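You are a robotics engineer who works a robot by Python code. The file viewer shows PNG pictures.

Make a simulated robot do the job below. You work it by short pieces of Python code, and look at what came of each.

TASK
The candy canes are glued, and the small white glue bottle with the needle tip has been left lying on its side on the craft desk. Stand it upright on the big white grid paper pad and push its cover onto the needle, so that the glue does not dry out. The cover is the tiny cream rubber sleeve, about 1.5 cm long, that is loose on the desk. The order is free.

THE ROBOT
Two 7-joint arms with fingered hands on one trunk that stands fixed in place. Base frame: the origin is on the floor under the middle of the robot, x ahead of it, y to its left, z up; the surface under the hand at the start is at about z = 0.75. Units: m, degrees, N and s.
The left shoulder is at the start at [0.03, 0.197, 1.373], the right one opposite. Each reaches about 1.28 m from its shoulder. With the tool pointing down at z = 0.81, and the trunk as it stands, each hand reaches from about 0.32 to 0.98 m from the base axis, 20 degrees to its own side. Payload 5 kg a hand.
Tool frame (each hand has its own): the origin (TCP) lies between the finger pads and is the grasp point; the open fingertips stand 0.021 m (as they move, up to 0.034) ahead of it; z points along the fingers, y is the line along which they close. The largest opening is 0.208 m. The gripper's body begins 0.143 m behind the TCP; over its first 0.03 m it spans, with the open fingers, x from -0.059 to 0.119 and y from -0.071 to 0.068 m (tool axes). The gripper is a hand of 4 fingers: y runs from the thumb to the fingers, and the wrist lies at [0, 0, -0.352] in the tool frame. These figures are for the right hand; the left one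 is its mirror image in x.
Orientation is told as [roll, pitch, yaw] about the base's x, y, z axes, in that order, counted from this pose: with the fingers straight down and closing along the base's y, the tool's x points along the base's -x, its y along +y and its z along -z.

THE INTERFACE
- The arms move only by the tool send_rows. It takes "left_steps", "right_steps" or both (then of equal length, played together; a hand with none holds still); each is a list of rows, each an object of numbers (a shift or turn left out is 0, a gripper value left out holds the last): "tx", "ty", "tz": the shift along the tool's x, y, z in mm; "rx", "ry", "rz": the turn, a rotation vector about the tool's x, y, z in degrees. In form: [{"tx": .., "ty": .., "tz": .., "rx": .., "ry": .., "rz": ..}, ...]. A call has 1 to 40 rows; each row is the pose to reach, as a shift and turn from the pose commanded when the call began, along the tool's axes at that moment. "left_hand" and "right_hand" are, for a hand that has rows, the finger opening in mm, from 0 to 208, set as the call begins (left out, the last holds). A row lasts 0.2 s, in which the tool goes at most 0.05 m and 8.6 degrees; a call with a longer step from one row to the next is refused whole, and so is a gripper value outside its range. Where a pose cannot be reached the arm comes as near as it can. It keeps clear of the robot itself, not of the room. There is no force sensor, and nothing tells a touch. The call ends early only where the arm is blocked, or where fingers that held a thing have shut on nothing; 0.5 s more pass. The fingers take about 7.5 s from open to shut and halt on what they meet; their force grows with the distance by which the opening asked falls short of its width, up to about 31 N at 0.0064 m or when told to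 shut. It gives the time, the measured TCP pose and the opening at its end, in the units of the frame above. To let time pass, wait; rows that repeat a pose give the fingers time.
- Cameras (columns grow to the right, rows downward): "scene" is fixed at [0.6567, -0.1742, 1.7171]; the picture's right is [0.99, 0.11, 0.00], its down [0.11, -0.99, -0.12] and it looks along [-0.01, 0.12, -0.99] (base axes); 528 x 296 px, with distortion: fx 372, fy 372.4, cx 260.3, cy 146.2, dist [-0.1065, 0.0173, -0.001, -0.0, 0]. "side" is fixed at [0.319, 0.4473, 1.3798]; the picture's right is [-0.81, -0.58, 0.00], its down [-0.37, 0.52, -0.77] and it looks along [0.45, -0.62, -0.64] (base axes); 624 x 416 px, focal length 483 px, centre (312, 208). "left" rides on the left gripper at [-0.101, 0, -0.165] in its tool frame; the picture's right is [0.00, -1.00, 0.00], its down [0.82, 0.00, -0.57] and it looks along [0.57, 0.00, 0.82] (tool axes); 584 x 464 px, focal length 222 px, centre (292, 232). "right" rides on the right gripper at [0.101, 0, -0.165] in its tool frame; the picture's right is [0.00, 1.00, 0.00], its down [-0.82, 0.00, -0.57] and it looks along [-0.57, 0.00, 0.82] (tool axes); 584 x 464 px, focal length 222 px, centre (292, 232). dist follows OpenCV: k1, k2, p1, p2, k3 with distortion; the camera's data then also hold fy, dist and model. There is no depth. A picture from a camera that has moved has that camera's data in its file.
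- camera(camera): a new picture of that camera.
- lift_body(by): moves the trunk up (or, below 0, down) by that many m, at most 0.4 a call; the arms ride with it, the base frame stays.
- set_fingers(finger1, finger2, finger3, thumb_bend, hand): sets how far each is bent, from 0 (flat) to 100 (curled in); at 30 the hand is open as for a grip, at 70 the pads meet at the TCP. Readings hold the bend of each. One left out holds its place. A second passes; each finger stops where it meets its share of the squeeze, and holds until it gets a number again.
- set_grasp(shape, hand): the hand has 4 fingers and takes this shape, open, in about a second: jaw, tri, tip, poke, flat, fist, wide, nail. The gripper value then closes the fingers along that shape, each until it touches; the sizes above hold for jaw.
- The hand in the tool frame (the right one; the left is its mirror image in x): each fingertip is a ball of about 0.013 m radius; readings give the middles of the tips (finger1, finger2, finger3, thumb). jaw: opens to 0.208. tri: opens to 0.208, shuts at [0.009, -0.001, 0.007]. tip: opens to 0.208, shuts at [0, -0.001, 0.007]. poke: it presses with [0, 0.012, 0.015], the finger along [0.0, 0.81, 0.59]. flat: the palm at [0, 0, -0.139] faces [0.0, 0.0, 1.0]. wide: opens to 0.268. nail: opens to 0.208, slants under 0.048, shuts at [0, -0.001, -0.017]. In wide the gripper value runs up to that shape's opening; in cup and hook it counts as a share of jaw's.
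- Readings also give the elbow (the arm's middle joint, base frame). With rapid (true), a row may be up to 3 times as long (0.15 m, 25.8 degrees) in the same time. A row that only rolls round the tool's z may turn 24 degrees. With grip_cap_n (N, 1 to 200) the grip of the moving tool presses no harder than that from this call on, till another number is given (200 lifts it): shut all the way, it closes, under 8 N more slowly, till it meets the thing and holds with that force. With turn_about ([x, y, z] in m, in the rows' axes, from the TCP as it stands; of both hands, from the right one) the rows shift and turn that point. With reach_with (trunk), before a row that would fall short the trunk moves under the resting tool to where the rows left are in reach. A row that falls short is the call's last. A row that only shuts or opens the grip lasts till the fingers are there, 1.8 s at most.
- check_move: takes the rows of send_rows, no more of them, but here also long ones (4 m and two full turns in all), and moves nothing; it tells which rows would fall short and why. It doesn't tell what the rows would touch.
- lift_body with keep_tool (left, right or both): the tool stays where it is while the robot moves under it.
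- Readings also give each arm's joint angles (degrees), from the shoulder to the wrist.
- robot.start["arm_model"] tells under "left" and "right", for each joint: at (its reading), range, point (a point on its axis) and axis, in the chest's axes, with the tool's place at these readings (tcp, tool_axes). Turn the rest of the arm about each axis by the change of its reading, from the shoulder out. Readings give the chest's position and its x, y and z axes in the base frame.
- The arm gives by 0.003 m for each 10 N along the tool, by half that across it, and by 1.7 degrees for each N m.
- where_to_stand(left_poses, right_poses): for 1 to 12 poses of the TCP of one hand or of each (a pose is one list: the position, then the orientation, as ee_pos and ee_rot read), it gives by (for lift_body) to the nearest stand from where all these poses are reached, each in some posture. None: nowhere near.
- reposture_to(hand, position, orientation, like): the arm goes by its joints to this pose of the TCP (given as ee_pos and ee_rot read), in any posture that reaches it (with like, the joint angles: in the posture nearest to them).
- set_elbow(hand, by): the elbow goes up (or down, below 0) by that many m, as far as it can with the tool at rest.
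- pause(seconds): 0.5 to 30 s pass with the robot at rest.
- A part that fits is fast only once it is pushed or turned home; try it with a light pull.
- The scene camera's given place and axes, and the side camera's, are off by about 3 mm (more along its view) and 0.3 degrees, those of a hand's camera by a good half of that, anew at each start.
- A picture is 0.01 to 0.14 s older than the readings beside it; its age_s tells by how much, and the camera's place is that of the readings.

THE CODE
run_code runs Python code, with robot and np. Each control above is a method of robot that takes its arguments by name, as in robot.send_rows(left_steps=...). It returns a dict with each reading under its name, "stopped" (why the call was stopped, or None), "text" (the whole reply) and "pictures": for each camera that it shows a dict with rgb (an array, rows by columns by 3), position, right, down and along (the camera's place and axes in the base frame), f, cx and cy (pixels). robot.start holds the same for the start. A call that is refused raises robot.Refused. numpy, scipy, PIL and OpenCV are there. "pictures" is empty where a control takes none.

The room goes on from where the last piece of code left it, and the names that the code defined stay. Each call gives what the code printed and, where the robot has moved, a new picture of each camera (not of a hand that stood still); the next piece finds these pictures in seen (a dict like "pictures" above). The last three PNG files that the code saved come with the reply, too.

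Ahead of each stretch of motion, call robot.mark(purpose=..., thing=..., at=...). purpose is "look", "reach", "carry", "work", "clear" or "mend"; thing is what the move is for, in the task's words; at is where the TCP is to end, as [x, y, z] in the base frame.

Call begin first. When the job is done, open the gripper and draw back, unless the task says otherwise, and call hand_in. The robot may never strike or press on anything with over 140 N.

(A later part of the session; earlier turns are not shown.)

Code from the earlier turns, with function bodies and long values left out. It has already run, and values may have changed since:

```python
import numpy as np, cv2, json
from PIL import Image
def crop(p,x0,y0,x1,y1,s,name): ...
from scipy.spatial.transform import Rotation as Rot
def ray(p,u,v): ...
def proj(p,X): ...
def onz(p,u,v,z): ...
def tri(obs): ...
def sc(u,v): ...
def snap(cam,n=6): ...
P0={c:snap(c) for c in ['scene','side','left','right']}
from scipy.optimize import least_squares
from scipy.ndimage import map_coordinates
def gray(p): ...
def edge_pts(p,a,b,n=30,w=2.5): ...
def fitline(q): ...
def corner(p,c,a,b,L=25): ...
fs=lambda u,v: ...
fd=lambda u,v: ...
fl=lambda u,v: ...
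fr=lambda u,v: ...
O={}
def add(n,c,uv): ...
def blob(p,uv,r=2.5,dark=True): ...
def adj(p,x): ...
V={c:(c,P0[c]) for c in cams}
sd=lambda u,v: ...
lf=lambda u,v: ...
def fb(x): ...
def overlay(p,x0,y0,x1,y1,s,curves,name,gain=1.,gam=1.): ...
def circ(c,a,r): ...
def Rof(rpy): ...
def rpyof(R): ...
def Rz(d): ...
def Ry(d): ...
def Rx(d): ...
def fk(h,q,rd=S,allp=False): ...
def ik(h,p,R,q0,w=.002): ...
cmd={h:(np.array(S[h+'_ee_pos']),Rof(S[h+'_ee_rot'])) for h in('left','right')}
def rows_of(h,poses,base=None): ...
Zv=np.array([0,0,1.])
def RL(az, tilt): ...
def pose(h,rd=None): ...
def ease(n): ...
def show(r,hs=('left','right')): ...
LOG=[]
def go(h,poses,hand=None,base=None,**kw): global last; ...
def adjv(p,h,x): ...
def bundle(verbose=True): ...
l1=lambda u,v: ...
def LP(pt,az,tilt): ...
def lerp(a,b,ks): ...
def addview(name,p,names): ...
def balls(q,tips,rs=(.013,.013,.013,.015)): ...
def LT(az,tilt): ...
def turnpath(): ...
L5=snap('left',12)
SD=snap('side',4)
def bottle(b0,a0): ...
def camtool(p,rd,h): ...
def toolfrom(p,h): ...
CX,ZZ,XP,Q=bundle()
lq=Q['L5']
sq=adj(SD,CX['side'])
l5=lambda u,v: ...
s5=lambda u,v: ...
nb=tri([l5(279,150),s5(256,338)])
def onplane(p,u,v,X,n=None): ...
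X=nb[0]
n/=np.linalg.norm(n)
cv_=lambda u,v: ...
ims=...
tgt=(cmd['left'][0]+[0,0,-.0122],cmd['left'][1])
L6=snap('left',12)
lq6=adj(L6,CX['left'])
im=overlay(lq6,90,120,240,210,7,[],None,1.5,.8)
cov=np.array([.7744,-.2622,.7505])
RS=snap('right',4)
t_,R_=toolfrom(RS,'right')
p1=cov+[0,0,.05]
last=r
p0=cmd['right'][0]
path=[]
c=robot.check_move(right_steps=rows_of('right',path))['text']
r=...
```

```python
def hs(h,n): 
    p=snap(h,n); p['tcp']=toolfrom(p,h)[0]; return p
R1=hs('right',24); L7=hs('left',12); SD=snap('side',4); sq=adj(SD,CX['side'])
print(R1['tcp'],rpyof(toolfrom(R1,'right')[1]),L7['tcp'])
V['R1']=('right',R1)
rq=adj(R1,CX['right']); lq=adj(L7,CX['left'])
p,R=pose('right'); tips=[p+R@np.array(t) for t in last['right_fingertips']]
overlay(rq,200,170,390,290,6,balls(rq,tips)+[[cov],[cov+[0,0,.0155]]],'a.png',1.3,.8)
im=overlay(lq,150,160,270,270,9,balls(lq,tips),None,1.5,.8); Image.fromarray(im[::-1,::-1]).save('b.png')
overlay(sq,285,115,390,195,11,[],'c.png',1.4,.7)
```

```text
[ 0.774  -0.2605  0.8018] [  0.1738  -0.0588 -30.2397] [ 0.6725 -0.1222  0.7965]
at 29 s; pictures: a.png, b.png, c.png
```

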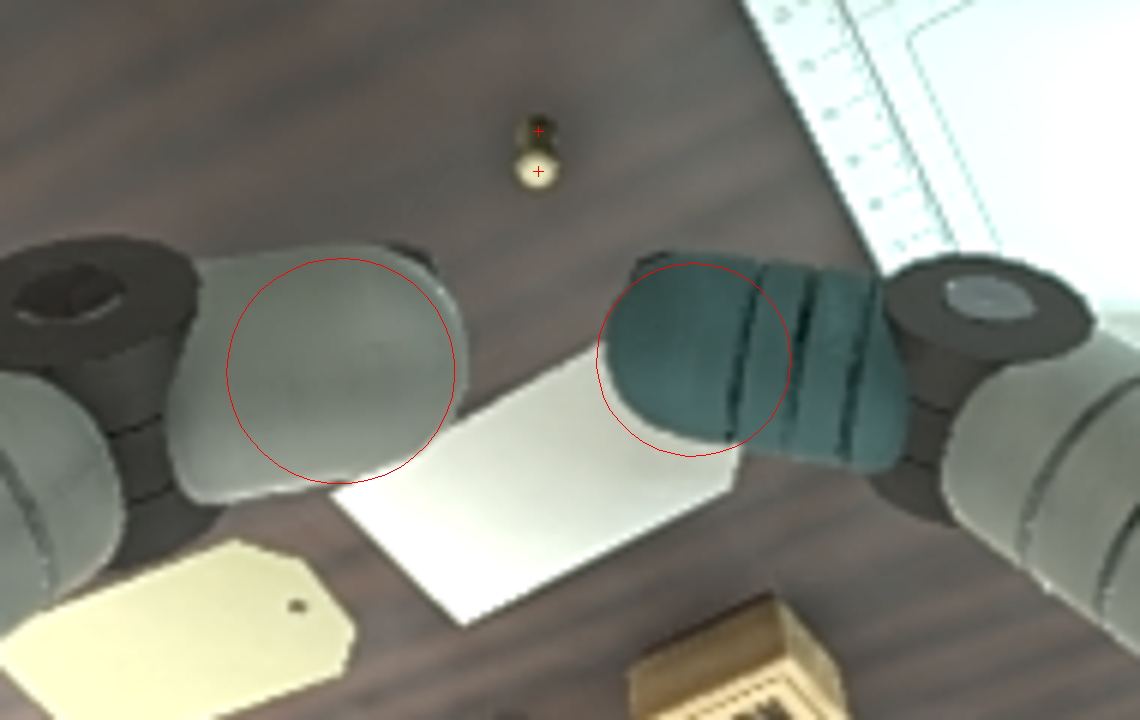

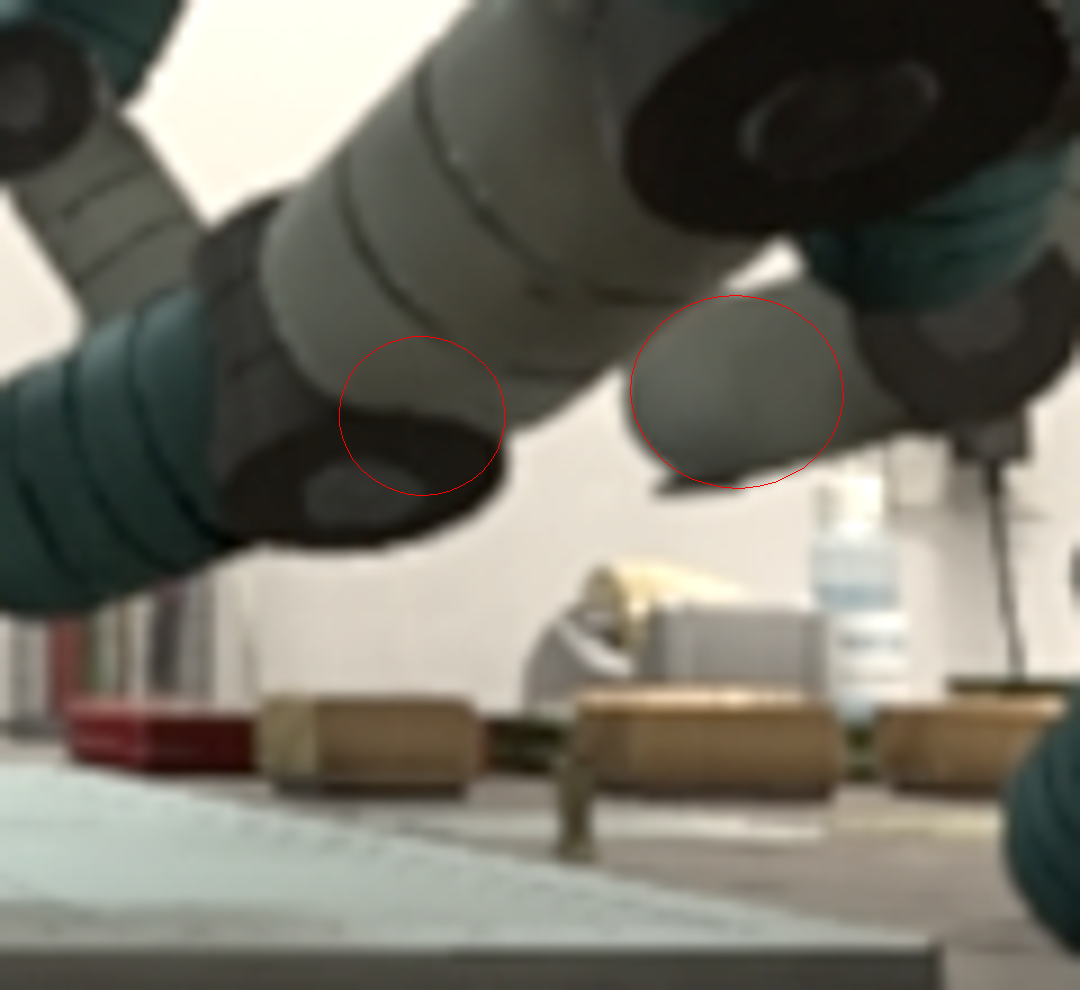

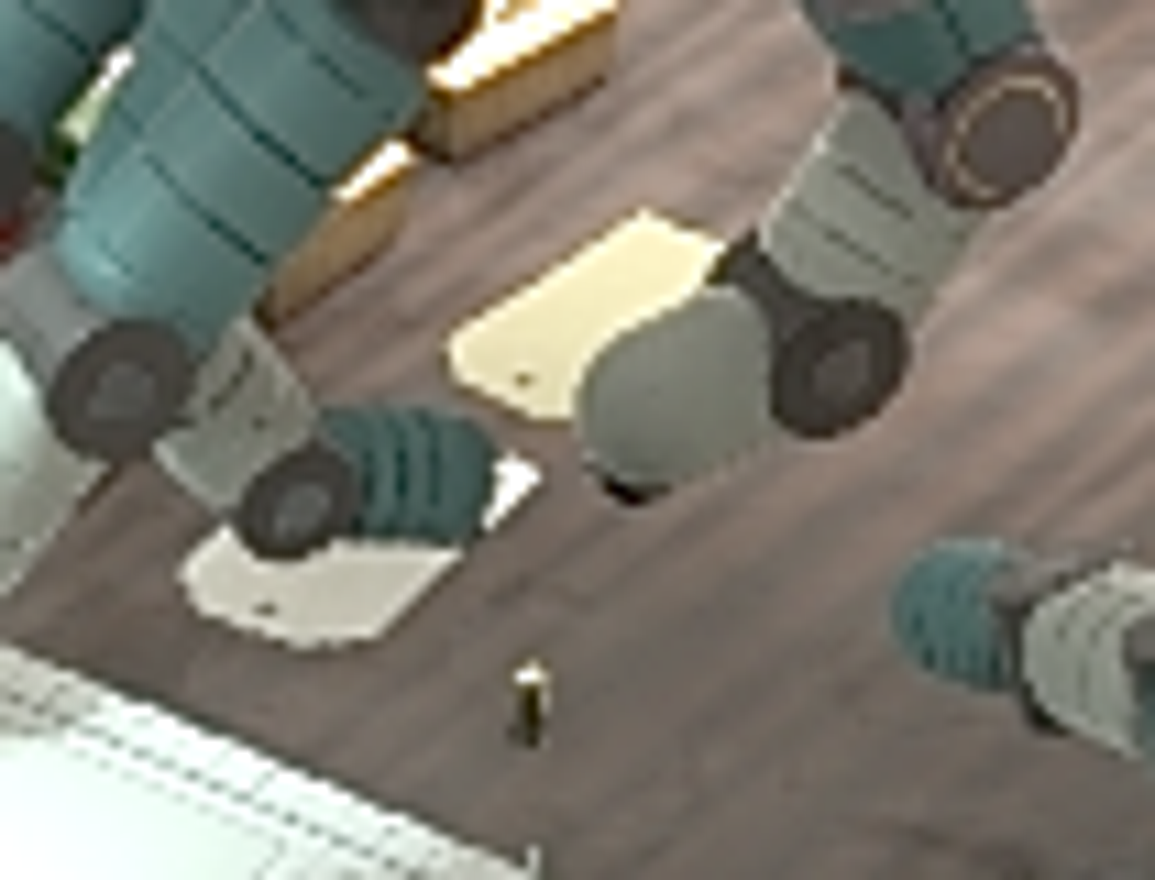

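```python
addview('R1',R1,['A','hole','hole2'])
V['L7']=('left',L7); add('A','L7',(270-941/9,270-944/9))
CX,ZZ,XP,Q=bundle(False); print(CX,ZZ)
rq=Q['R1']; lq=Q['L7']
def sphere_fit(q,c0,r,angs,w=2.5,free_r=False):
    # silhouette fit; angs: picture angles (deg) of usable outline
    im=q['f32']; c=np.array(c0,float)
    for it in range(3):
        uv=proj(q,c); ring=np.array([proj(q,X) for X in circ(c,(c-q['position'])/np.linalg.norm(c-q['position']),r)])-uv
        an=np.arctan2(ring[:,1],ring[:,0]); rr=np.hypot(*ring.T); pts=[]
        for a in np.radians(angs):
            r0=np.interp(a,an,rr,period=2*np.pi); s=r0+np.arange(-w,w+.01,.1); e=np.array([np.cos(a),np.sin(a)]); P_=uv+s[:,None]*e
            v=np.stack([map_coordinates(im[:,:,k],[P_[:,1]-.5,P_[:,0]-.5],order=1) for k in range(3)],1)
            d=np.linalg.norm(np.gradient(v,axis=0),axis=1); d=np.clip(d-.5*d.max(),0,None); pts.append(uv+e*(s@d)/d.sum())
        D=np.array([ray(q,*p_)[1] for p_ in pts]); d0=np.linalg.norm(np.array(c0)-q['position'])
        f=lambda x:np.r_[(np.linalg.norm(np.cross(x[:3]*1e-3-q['position'],D),axis=1)-(x[3]*1e-3 if free_r else r))*1e3,(np.linalg.norm(x[:3]*1e-3-q['position'])-d0)*1e3]
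        s_=least_squares(f,np.r_[c*1e3,r*1e3],loss='soft_l1',f_scale=.2); c=s_.x[:3]*1e-3
    return c,s_.x[3],np.std(s_.fun)
def near(q,u,v,X):
    o,d=ray(q,u,v); return o+d*((X-o)@d)
th0=near(rq,200+355/6,170+357/6,tips[3]); f0=near(rq,200+701/6,170+346/6,tips[1])
for fr_ in(True,False):
    T=sphere_fit(rq,th0,.015,np.r_[-100:-75:5,-30:80:5],free_r=fr_); F=sphere_fit(rq,f0,.013,np.r_[100:215:5,265:280:5],free_r=fr_); print(T,F)
TL=sphere_fit(lq,near(lq,270-730/9,270-388/9,tips[3]),.015,np.r_[-45:15:5,-110:-85:5]); print(TL)
print('thumb tri',tri([(rq,*proj(rq,T[0])),(lq,*proj(lq,TL[0]))]), 'read',tips[3],tips[1])
ct=blob(R1,(200+537/6,170+170/6),5,False); print(ct,onz(rq,*ct,ZZ[1]+.0145))
print('nail edge',near(lq,270-652/9,270-492/9,T[0]))
overlay(rq,230,175,350,265,9,balls(rq,[T[0],F[0]],(.015,.013)),'a.png',1.3,.8)
im=overlay(lq,192,168,220,196,24,[],None,2,.9)[::-1,::-1]; im2=overlay(rq,276,182,304,210,24,[],None,1.3,.7); Image.fromarray(np.hstack([im,im2])).save('b.png')
```

```text
code5:12: RuntimeWarning: invalid value encountered in divide
  out.append(c+nn*(s@d)/d.sum())
Traceback (most recent call last):
  File "code26", line 2, in <module>
    addview('R1',R1,['A','hole','hole2'])
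    ~~~~~~~^^^^^^^^^^^^^^^^^^^^^^^^^^^^^^
  File "code14", line 9, in addview
    if n in nb: m=corner(p,m,*[proj(qa,XP[n]+.3*(XP[k]-XP[n]))+m-uv for k in nb[n]],L=40)
                  ~~~~~~^^^^^^^^^^^^^^^^^^^^^^^^^^^^^^^^^^^^^^^^^^^^^^^^^^^^^^^^^^^^^^^^^
  File "code5", line 22, in corner
    ls.append(fitline(edge_pts(p,c+t*3,c+t*min(L,l-2))))
              ~~~~~~~^^^^^^^^^^^^^^^^^^^^^^^^^^^^^^^^^^
  File "code5", line 16, in fitline
    m=q.mean(0); nn=np.linalg.svd(q-m)[2][1]; r=(q-m)@nn; q=q[np.abs(r)<max(.15,2*r.std())]
                    ~~~~~~~~~~~~~^^^^^
numpy.linalg.LinAlgError: SVD did not converge
at 29 s; pictures: none, as the robot has not moved
```

```python
qa=adj(R1,CX['right']); m=uv=proj(qa,XP['A']); print(uv)
for it in range(3): m=corner(R1,m,*[proj(qa,XP['A']+.3*(XP[k]-XP['A']))+m-uv for k in 'BD'],L=15)
print(m); add('A','R1',m)
addview('R1',R1,['hole','hole2'])
V['L7']=('left',L7); add('A','L7',(270-941/9,270-944/9))
CX,ZZ,XP,Q=bundle(False); print(CX,ZZ)
rq=Q['R1']; lq=Q['L7']
def sphere_fit(q,c0,r,angs,w=2.5,free_r=False):
    im=q['f32']; c=np.array(c0,float)
    for it in range(3):
        uv=proj(q,c); ring=np.array([proj(q,X) for X in circ(c,(c-q['position'])/np.linalg.norm(c-q['position']),r)])-uv
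        an=np.arctan2(ring[:,1],ring[:,0]); rr=np.hypot(*ring.T); pts=[]
        for a in np.radians(angs):
            r0=np.interp(a,an,rr,period=2*np.pi); s=r0+np.arange(-w,w+.01,.1); e=np.array([np.cos(a),np.sin(a)]); P_=uv+s[:,None]*e
            v=np.stack([map_coordinates(im[:,:,k],[P_[:,1]-.5,P_[:,0]-.5],order=1) for k in range(3)],1)
            d=np.linalg.norm(np.gradient(v,axis=0),axis=1); d=np.clip(d-.5*d.max(),0,None); pts.append(uv+e*(s@d)/d.sum())
        D=np.array([ray(q,*p_)[1] for p_ in pts]); d0=np.linalg.norm(np.array(c0)-q['position'])
        f=lambda x:np.r_[(np.linalg.norm(np.cross(x[:3]*1e-3-q['position'],D),axis=1)-(x[3]*1e-3 if free_r else r))*1e3,(np.linalg.norm(x[:3]*1e-3-q['position'])-d0)*1e3]
        s_=least_squares(f,np.r_[c*1e3,r*1e3],loss='soft_l1',f_scale=.2); c=s_.x[:3]*1e-3
    return c,s_.x[3],np.std(s_.fun)
def near(q,u,v,X):
    o,d=ray(q,u,v); return o+d*((X-o)@d)
th0=near(rq,200+355/6,170+357/6,tips[3]); f0=near(rq,200+701/6,170+346/6,tips[1])
for fr_ in(True,False):
    T=sphere_fit(rq,th0,.015,np.r_[-100:-75:5,-30:80:5],free_r=fr_); F=sphere_fit(rq,f0,.013,np.r_[100:215:5,265:280:5],free_r=fr_); print(T,F)
TL=sphere_fit(lq,near(lq,270-730/9,270-388/9,tips[3]),.015,np.r_[-45:15:5,-110:-85:5]); print(TL)
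print('thumb tri',tri([(rq,*proj(rq,T[0])),(lq,*proj(lq,TL[0]))]), 'read',tips[3],tips[1])
ct=blob(R1,(200+537/6,170+170/6),5,False); print(ct,onz(rq,*ct,ZZ[1]+.0145))
print('nail edge',near(lq,270-652/9,270-492/9,T[0]))
overlay(rq,230,175,350,265,9,balls(rq,[T[0],F[0]],(.015,.013)),'a.png',1.3,.8)
im=overlay(lq,192,168,220,196,24,[],None,2,.9)[::-1,::-1]; im2=overlay(rq,276,182,304,210,24,[],None,1.3,.7); Image.fromarray(np.hstack([im,im2])).save('b.png')
```

```text
[242.7871  11.0798]
[243.2143  11.6166]
hole [314.2165 238.6267] [308.7373 239.3098]
hole2 [250.0101 271.1829] [249.558  271.0575]
{'scene': array([-0.0711,  0.1685, -7.1137, -0.0685,  0.0102,  0.2186]), 'side': array([ 1.2297,  2.0039, -0.5318,  0.0161, -0.1132,  0.0301]), 'left': array([-1.6781,  0.0949, -1.3412,  0.0574, -0.2195, -0.008 ]), 'right': array([ 1.5043,  1.2063,  1.438 , -0.1126,  0.0111, -0.0369])} [0.7558 0.75  ]
(array([ 0.763 , -0.2826,  0.8198]), np.float64(15.094851396107853), np.float64(0.45525429373356685)) (array([ 0.7853, -0.2428,  0.8175]), np.float64(12.485687533035332), np.float64(0.13345400497179408))
(array([ 0.763 , -0.2824,  0.8198]), np.float64(15.0), np.float64(0.47843648817601897)) (array([ 0.7856, -0.2422,  0.8175]), np.float64(13.0), np.float64(0.24429376651175833))
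(array([ 0.7634, -0.2844,  0.8224]), np.float64(15.0), np.float64(0.4417628994367546))
thumb tri (array([ 0.7615, -0.2822,  0.8219]), [array([-1.09,  0.  ]), array([ 0.66, -0.1 ])]) read [ 0.7629 -0.2854  0.8212] [ 0.7865 -0.2449  0.8188]
[289.4655 198.7046] [ 0.7751 -0.2621  0.7645]
nail edge [ 0.769  -0.275   0.8068]
at 29 s; pictures: a.png, b.png
```

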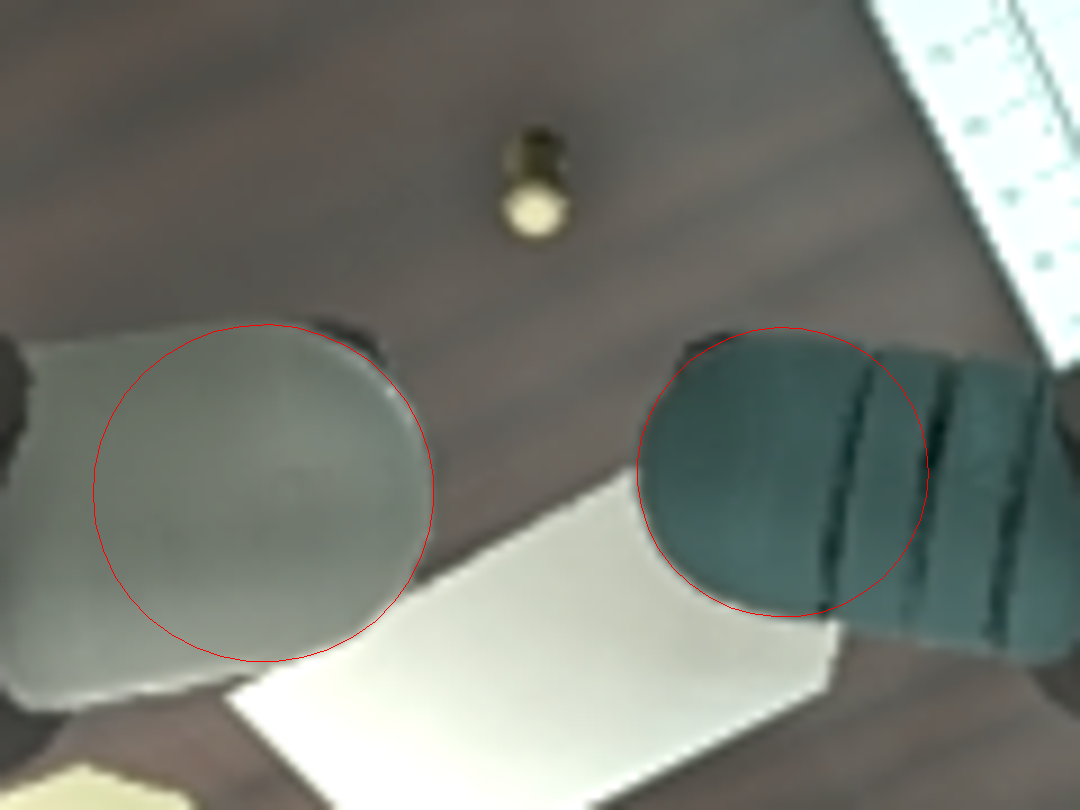

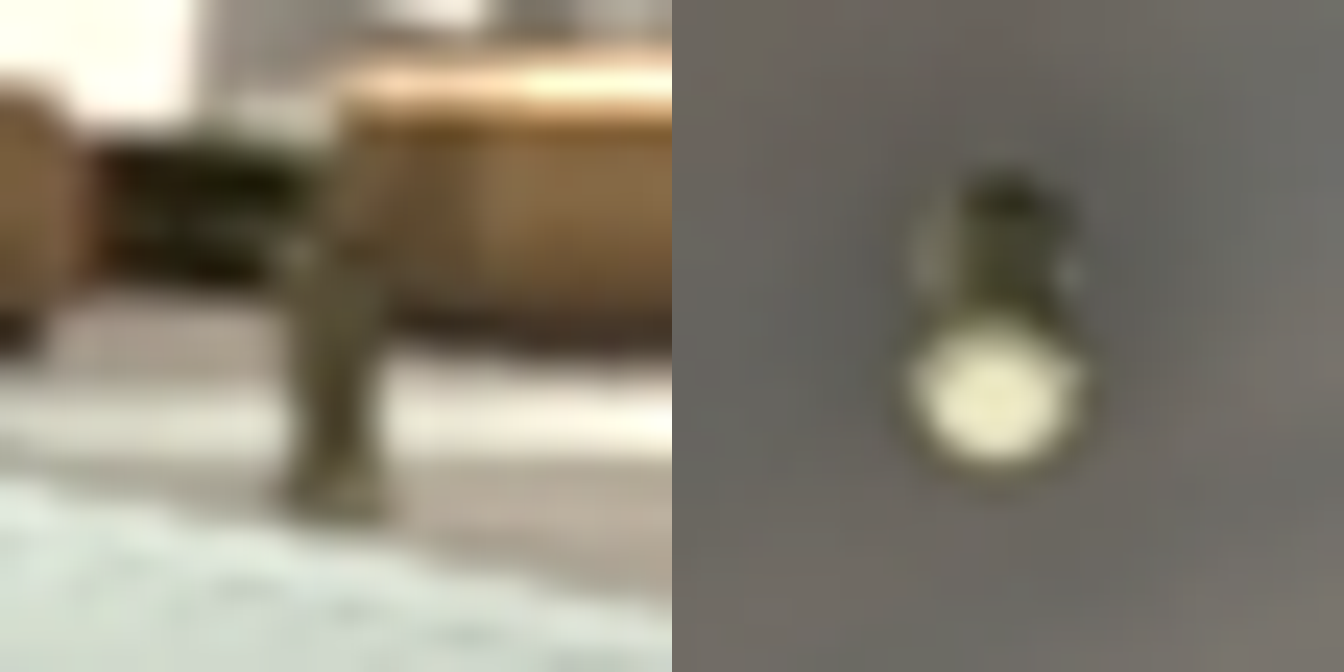

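```python
del O['hole']['R1']
CX,ZZ,XP,Q=bundle(False); print(CX,ZZ); rq=Q['R1']; lq=Q['L7']
print('nail edge',near(lq,270-652/9,270-492/9,T[0]),'cover base',near(lq,220-335/24,196-520/24,cov))
PR=np.array([0,-.001,-.017])
def about(c,dp,dR=np.eye(3),pt=PR):
    p,R=c; X=p+R@pt; R2=dR@R; return (X+np.array(dp)-R2@pt,R2)
ex=np.array([np.cos(np.radians(-30)),np.sin(np.radians(-30)),0]); ey=np.cross(Zv,ex)
rv=lambda a,d:Rot.from_rotvec(np.array(a)*np.radians(d)).as_matrix()
tgt=about(cmd['right'],ex*.0008-ey*.0003+[0,0,-.053],rv(ex,1.0))
robot.mark(purpose='reach',thing='cover',at=tgt[0].tolist())
r=go('right',lerp(cmd['right'],tgt,ease(9)))
def look():
    global rq,lq
    a=hs('right',24); b=hs('left',12); rq=adj(a,CX['right']); lq=adj(b,CX['left']); print('tcp by cam',a['tcp'],rpyof(toolfrom(a,'right')[1]),b['tcp']); return a,b
R2,L8=look()
overlay(rq,230,175,350,265,9,[],'a.png',1.3,.7)
im=overlay(lq,160,155,250,215,12,[],None,1.8,.8); Image.fromarray(im[::-1,::-1]).save('b.png')
```

```text
{'scene': array([ 0.0015,  0.2918, -7.0518, -0.0622,  0.0086,  0.2078]), 'side': array([ 1.0818,  2.088 , -0.5439,  0.0265, -0.1059,  0.0209]), 'left': array([-1.6612,  0.3148, -1.3172,  0.1002, -0.2228, -0.0216]), 'right': array([ 1.1096,  1.8972,  1.2977, -0.0661,  0.0186,  0.0132])} [0.7559 0.7502]
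nail edge [ 0.769  -0.275   0.8068] cover base [ 0.7742 -0.2625  0.7499]
cmd [ 0.7751 -0.2626  0.7475] [  1.   0. -30.]
t 30.9 stopped None
right ee_pos [0.7759, -0.2628, 0.7513]
right ee_rot [1.0, -0.1, -29.9]
right grip_width 0.018
right bend [0.0, 72.0, 0.0, 57.0]
right fingertips [[0.0364, 0.1645, -0.0201], [-0.0007, 0.0212, -0.0161], [-0.0371, 0.164, -0.0193], [-0.0005, -0.0257, -0.0187]]
right joint angles [10.2, 71.0, -2.7, 74.3, -30.2, 33.8, -46.1]
chest [0.0065, -0.0021, 1.3696]
tcp by cam [ 0.7737 -0.2609  0.7508] [  0.9896  -0.0137 -30.1109] [ 0.6725 -0.1222  0.7965]
at 31 s; pictures: scene, right, side, a.png, b.png
```

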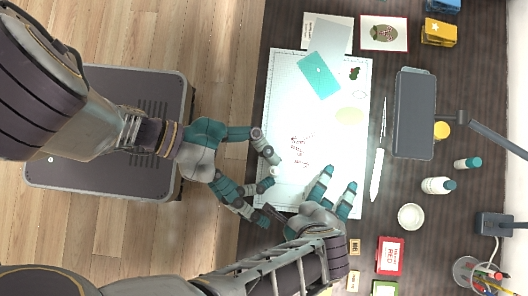

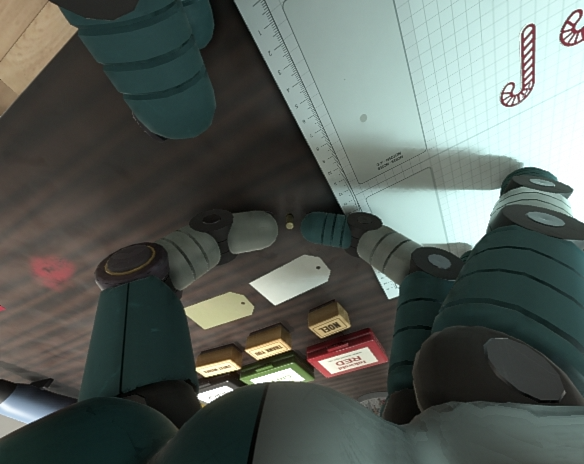

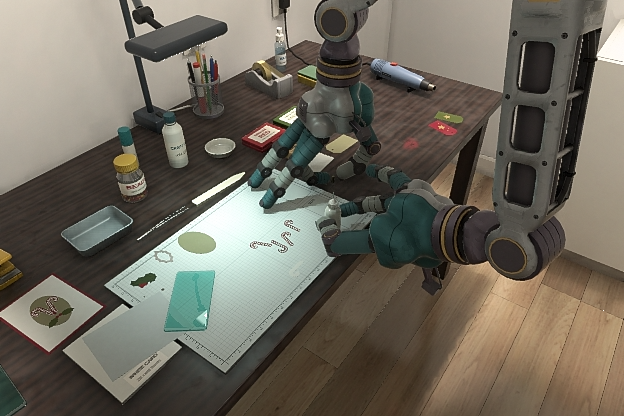

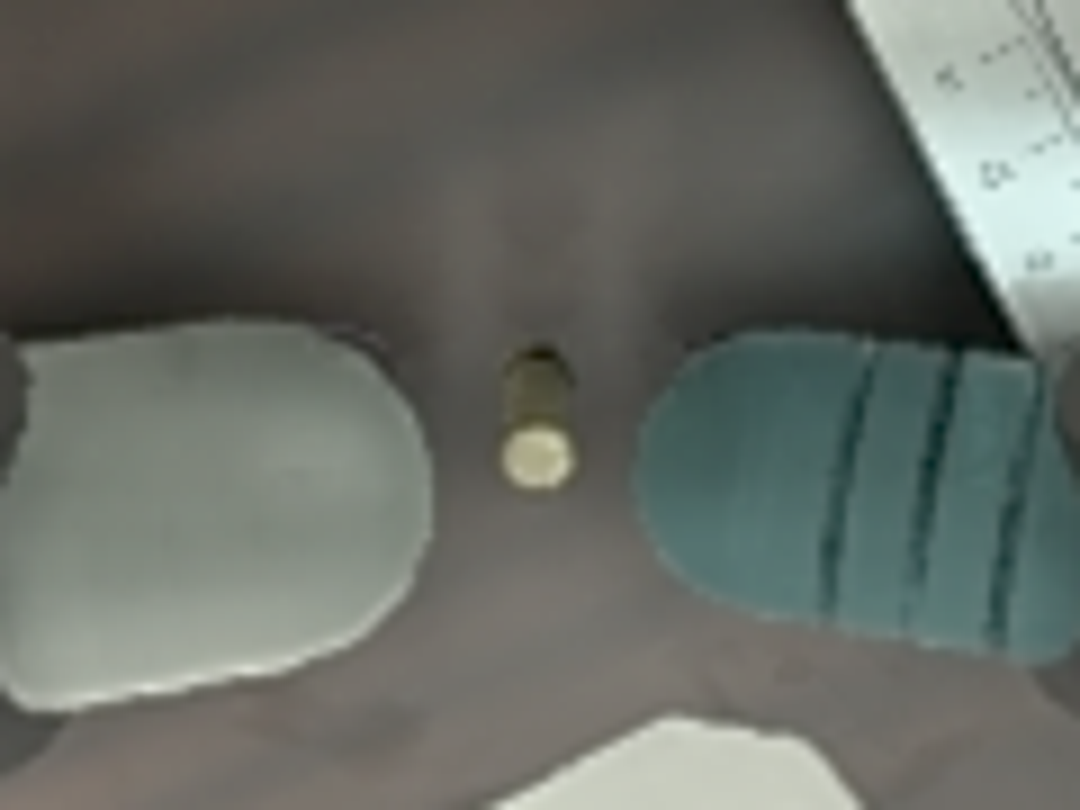

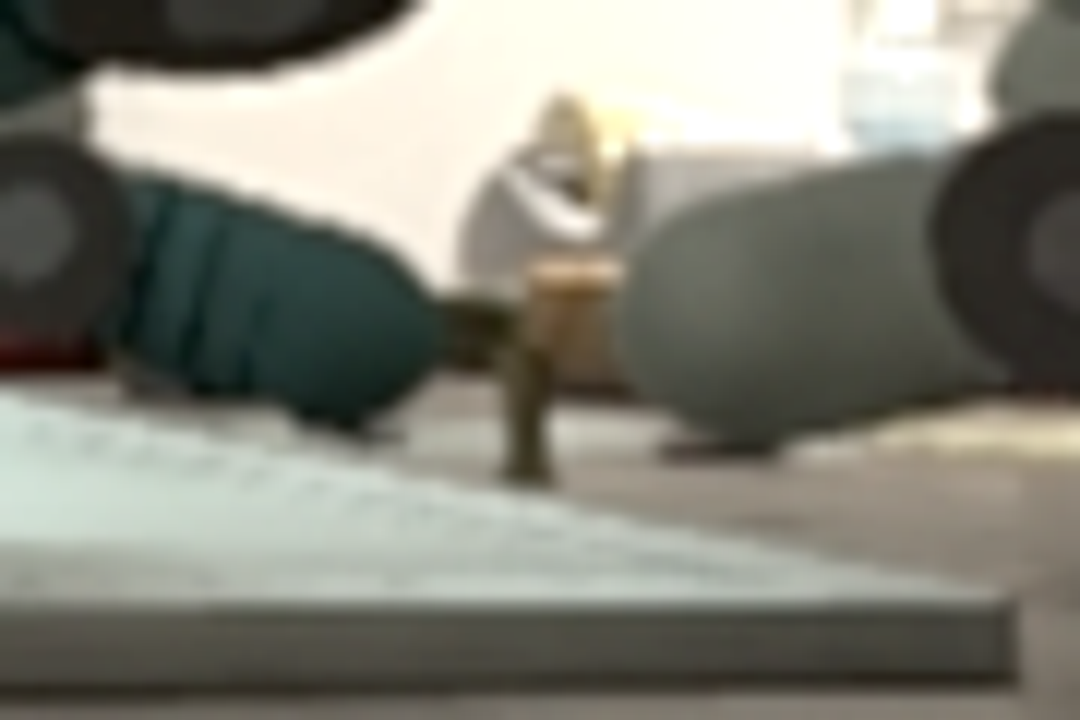

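```python
tgt=about(cmd['right'],[0,0,-.0025])
robot.mark(purpose='reach',thing='cover',at=tgt[0].tolist())
r=go('right',lerp(cmd['right'],tgt,ease(3)),hand=12.5)
R3,L9=look()
overlay(rq,260,200,320,250,16,[],'a.png',1.3,.7)
im=overlay(lq,180,165,232,205,20,[],None,1.8,.8); Image.fromarray(im[::-1,::-1]).save('b.png')
```

```text
cmd [ 0.7751 -0.2626  0.745 ] [  1.   0. -30.]
t 32.2 stopped None
right ee_pos [0.775, -0.2627, 0.7469]
right ee_rot [1.0, -0.1, -29.9]
right grip_width 0.0111
right bend [0.0, 72.0, 0.0, 59.0]
right fingertips [[0.0364, 0.1645, -0.0201], [0.0004, 0.019, -0.0159], [-0.0371, 0.164, -0.0193], [0.0003, -0.0212, -0.0182]]
right joint angles [10.3, 71.4, -2.7, 74.1, -30.2, 33.6, -46.1]
chest [0.0065, -0.0021, 1.3696]
tcp by cam [ 0.7733 -0.2629  0.7479] [  1.0225   0.1075 -30.1728] [ 0.6725 -0.1223  0.7964]
at 32 s; pictures: scene, right, side, a.png, b.png
```

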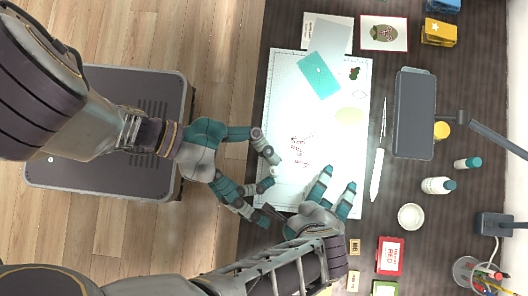

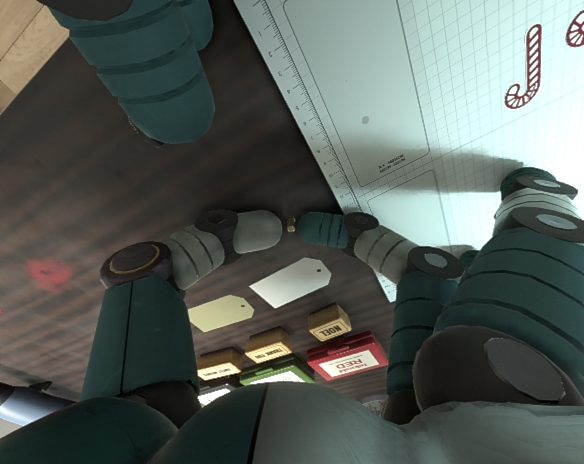

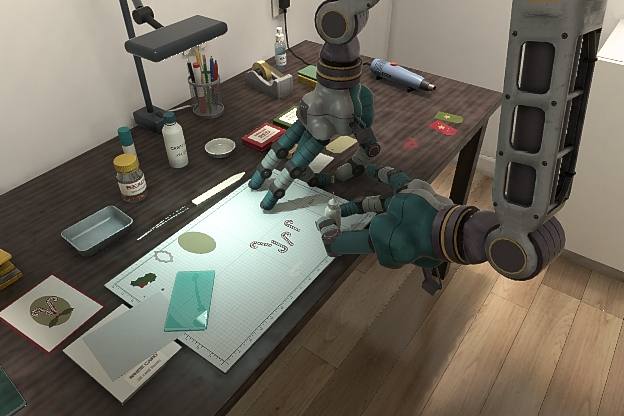

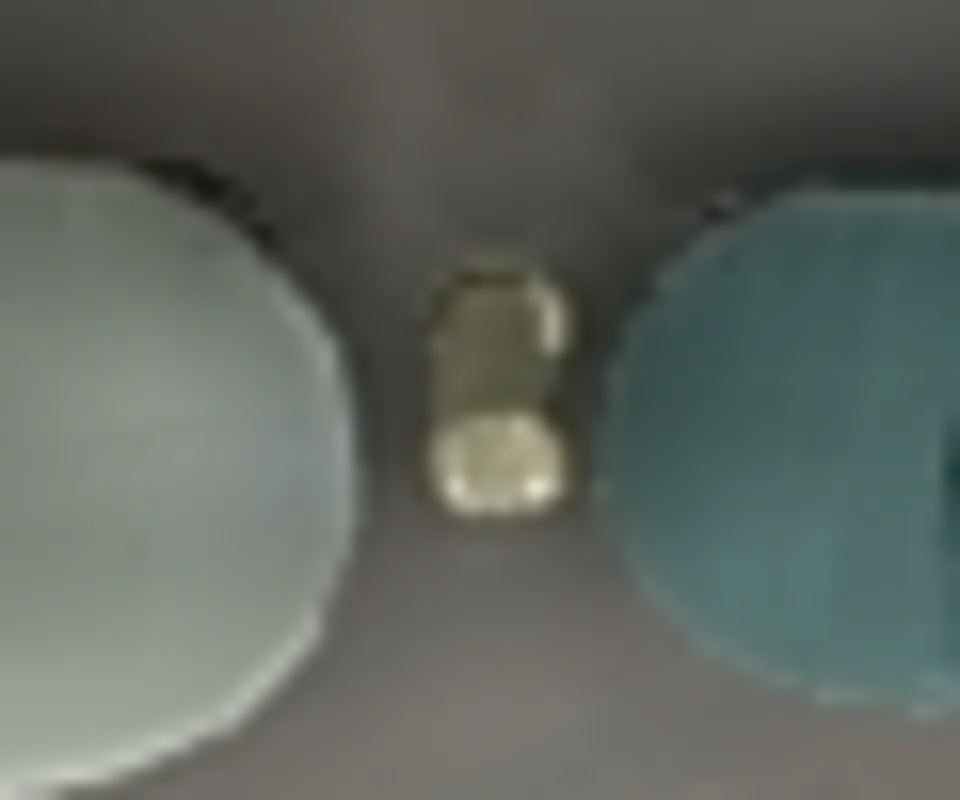

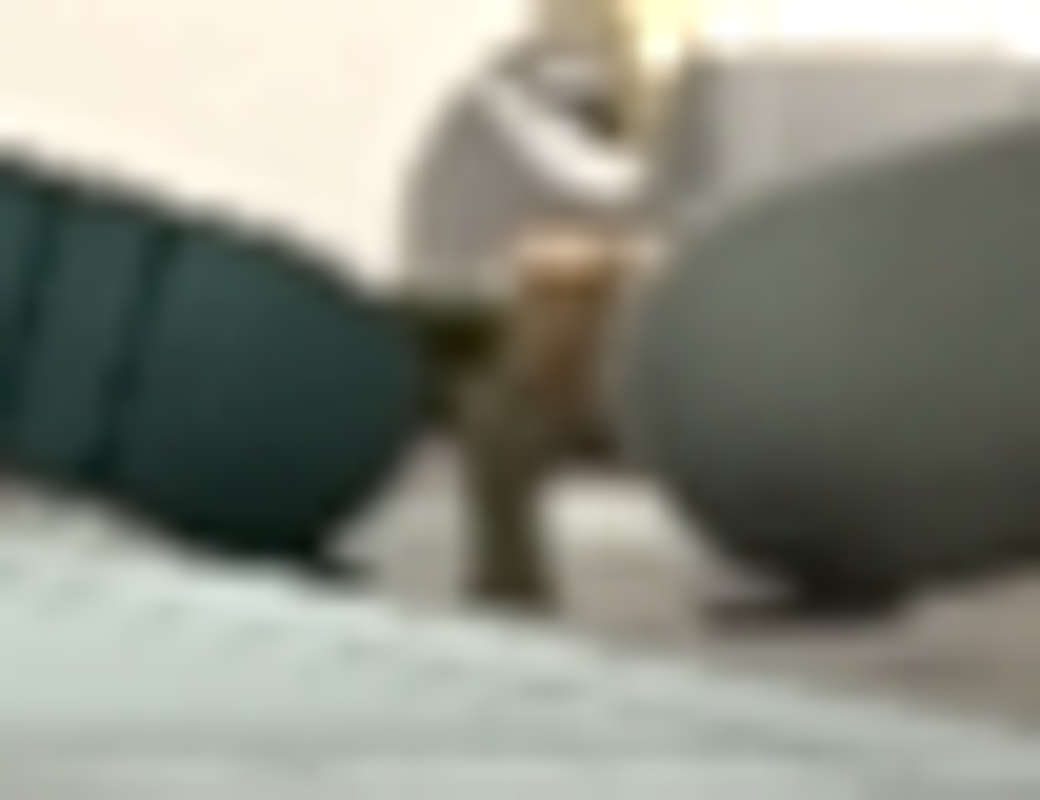

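```python
tgt=about(cmd['right'],ex*.0003+ey*.0006+[0,0,.0001])
robot.mark(purpose='reach',thing='cover',at=tgt[0].tolist())
r=go('right',[tgt])
R4,L10=look()
overlay(rq,260,200,320,250,16,[],'a.png',1.3,.7)
im=overlay(lq,180,165,232,205,20,[],None,1.8,.8); Image.fromarray(im[::-1,::-1]).save('b.png')
```

```text
cmd [ 0.7757 -0.2622  0.7451] [  1.   0. -30.]
t 32.6 stopped None
right ee_pos [0.776, -0.2619, 0.749]
right ee_rot [1.0, -0.1, -30.0]
right grip_width 0.0112
right bend [0.0, 72.0, 0.0, 58.0]
right fingertips [[0.0364, 0.1645, -0.0201], [0.0004, 0.019, -0.0159], [-0.0371, 0.164, -0.0193], [0.0003, -0.0212, -0.0182]]
right joint angles [10.3, 71.4, -2.7, 73.9, -30.2, 33.7, -46.1]
chest [0.0065, -0.0021, 1.3696]
tcp by cam [ 0.7752 -0.2609  0.7477] [  1.0554  -0.     -30.2174] [ 0.6725 -0.1223  0.7965]
at 33 s; pictures: scene, side, a.png, b.png
```

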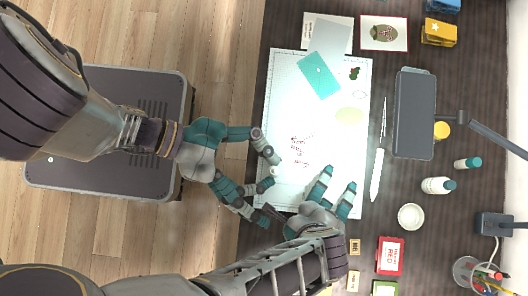

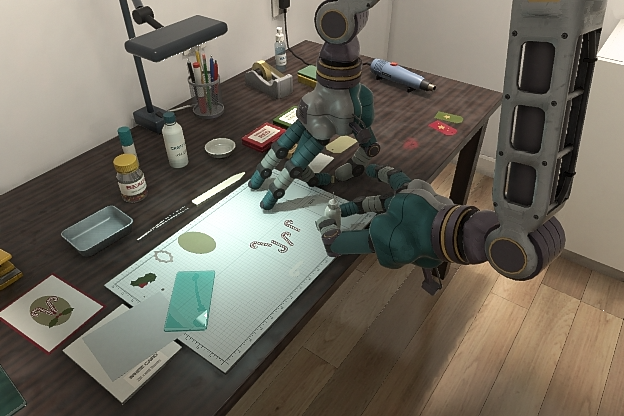

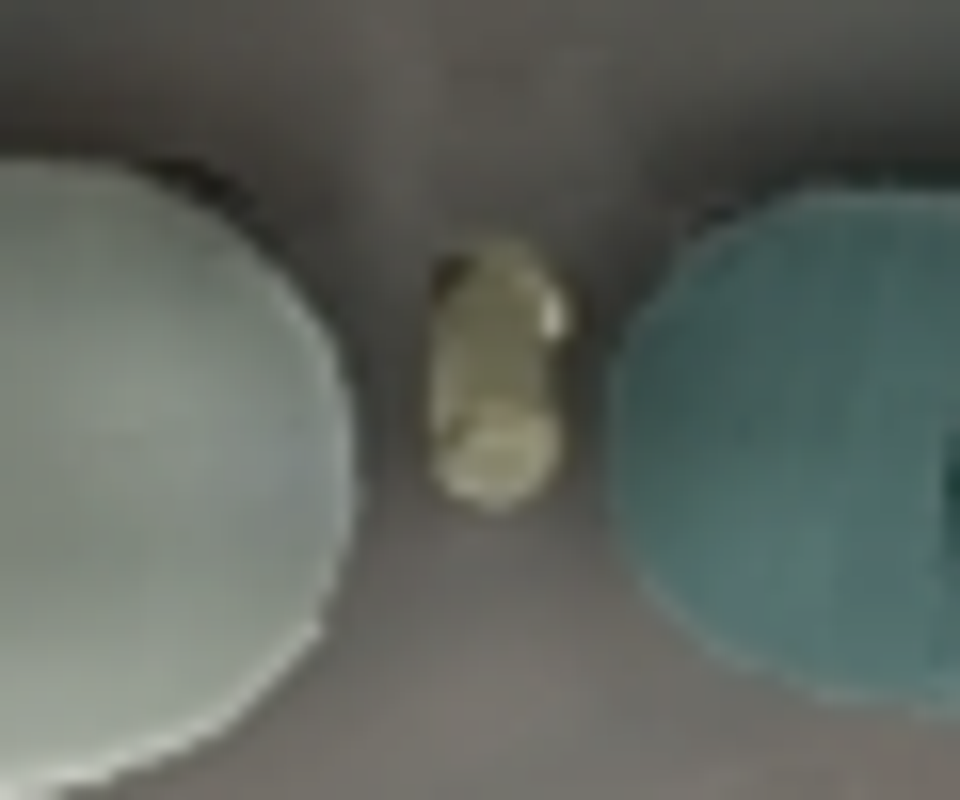

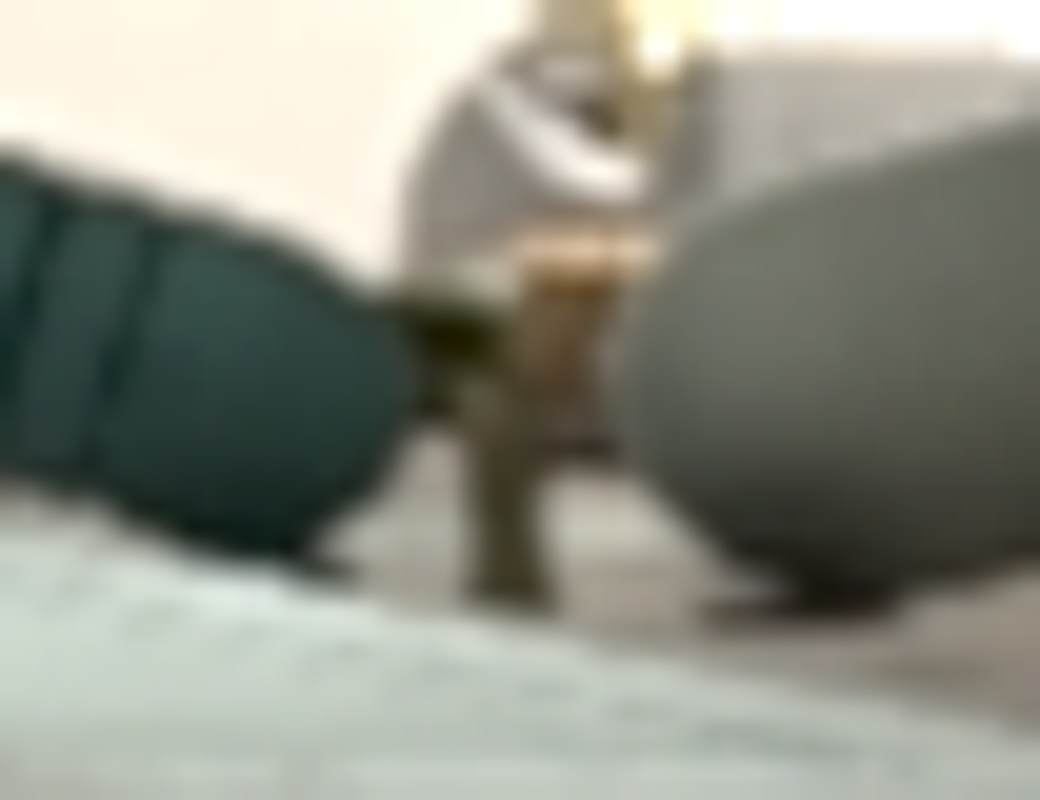

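```python
robot.mark(purpose='reach',thing='cover',at=cmd['right'][0].tolist())
r=go('right',[cmd['right']],hand=0,grip_cap_n=5)
R5,L11=look()
overlay(rq,260,200,320,250,16,[],'a.png',1.3,.7)
im=overlay(lq,180,165,232,205,20,[],None,1.8,.8); Image.fromarray(im[::-1,::-1]).save('b.png')
```

```text
cmd [ 0.7757 -0.2622  0.7451] [  1.   0. -30.]
t 33.7 stopped None
right ee_pos [0.7776, -0.2599, 0.7502]
right ee_rot [1.5, -0.2, -29.9]
right grip_width 0.0029
right bend [5.0, 74.0, 5.0, 85.0]
right fingertips [[0.0376, 0.1574, -0.0126], [0.0006, 0.0141, -0.0165], [-0.0367, 0.156, -0.0133], [0.0001, -0.016, -0.0193]]
right joint angles [10.5, 71.2, -2.4, 74.3, -30.1, 33.3, -46.3]
chest [0.0062, -0.0018, 1.3696]
tcp by cam [ 0.775  -0.2595  0.7492] [  1.5929  -0.012  -30.1649] [ 0.6743 -0.1242  0.7976]
at 34 s; pictures: scene, right, side, a.png, b.png
```

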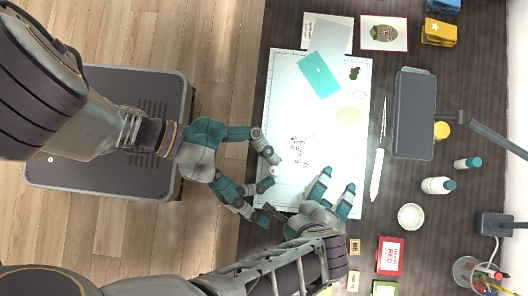

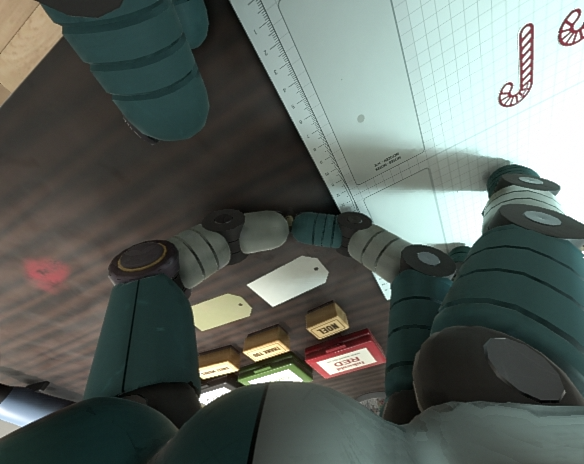

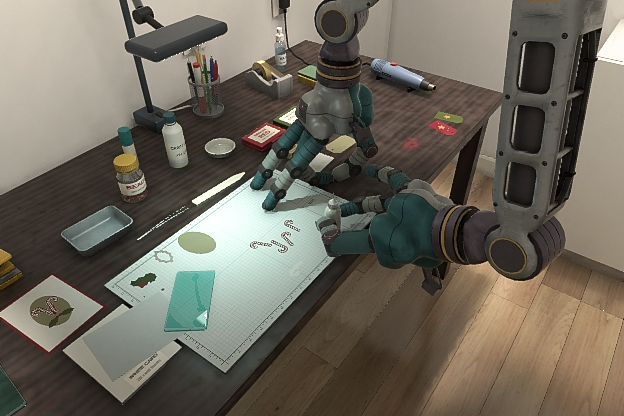

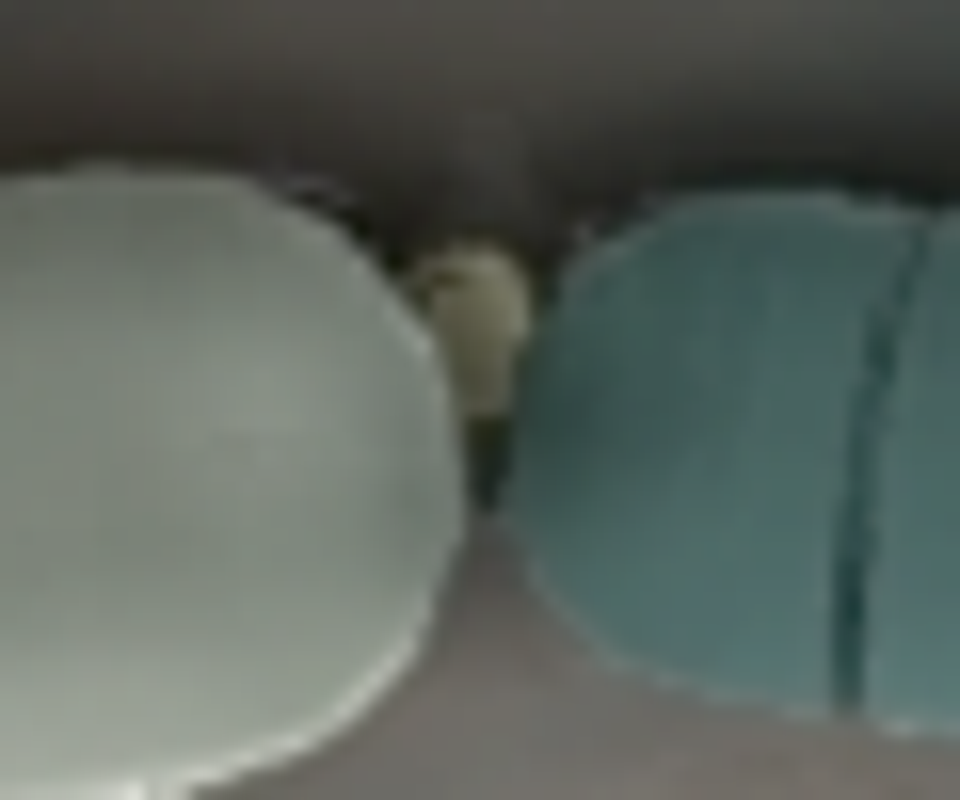

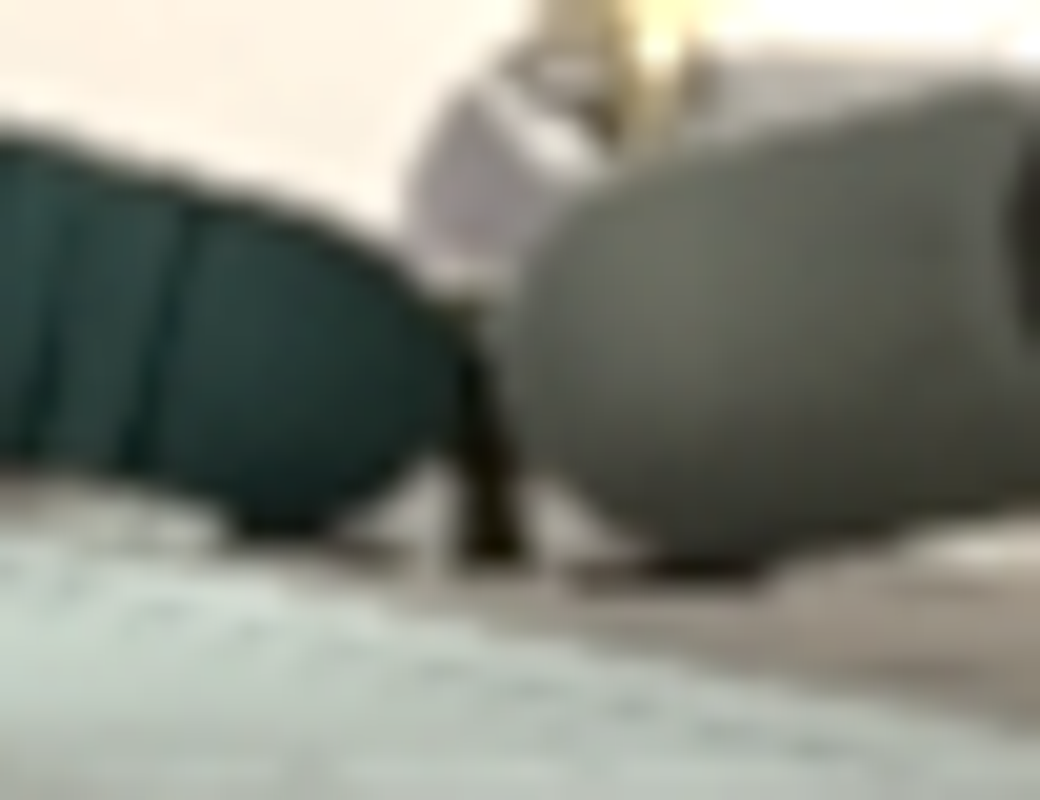

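```python
robot.mark(purpose='carry',thing='cover',at=[.684,-.124,.858])
tgt=about(cmd['right'],[0,0,.036])
r=go('right',lerp(cmd['right'],tgt,ease(7)))
R6,L12=look()
overlay(rq,260,200,320,250,16,[],'a.png',1.3,.7)
im=overlay(lq,180,187,232,227,20,[],None,1.5,.8); Image.fromarray(im[::-1,::-1]).save('b.png')
```

```text
cmd [ 0.7757 -0.2622  0.7811] [  1.   0. -30.]
t 35.6 stopped None
right ee_pos [0.7771, -0.262, 0.7832]
right ee_rot [1.0, -0.2, -29.9]
right grip_width 0.0029
right bend [21.0, 74.0, 21.0, 85.0]
right fingertips [[0.0362, 0.1314, 0.0027], [0.0006, 0.0141, -0.0165], [-0.0373, 0.1324, 0.0026], [0.0001, -0.016, -0.0193]]
right joint angles [9.5, 67.7, -2.5, 76.8, -29.9, 34.8, -45.9]
chest [0.0064, -0.0021, 1.3696]
tcp by cam [ 0.7741 -0.2621  0.7838] [  1.1136   0.0363 -30.1921] [ 0.6744 -0.1242  0.7975]
at 36 s; pictures: scene, right, side, a.png, b.png
```

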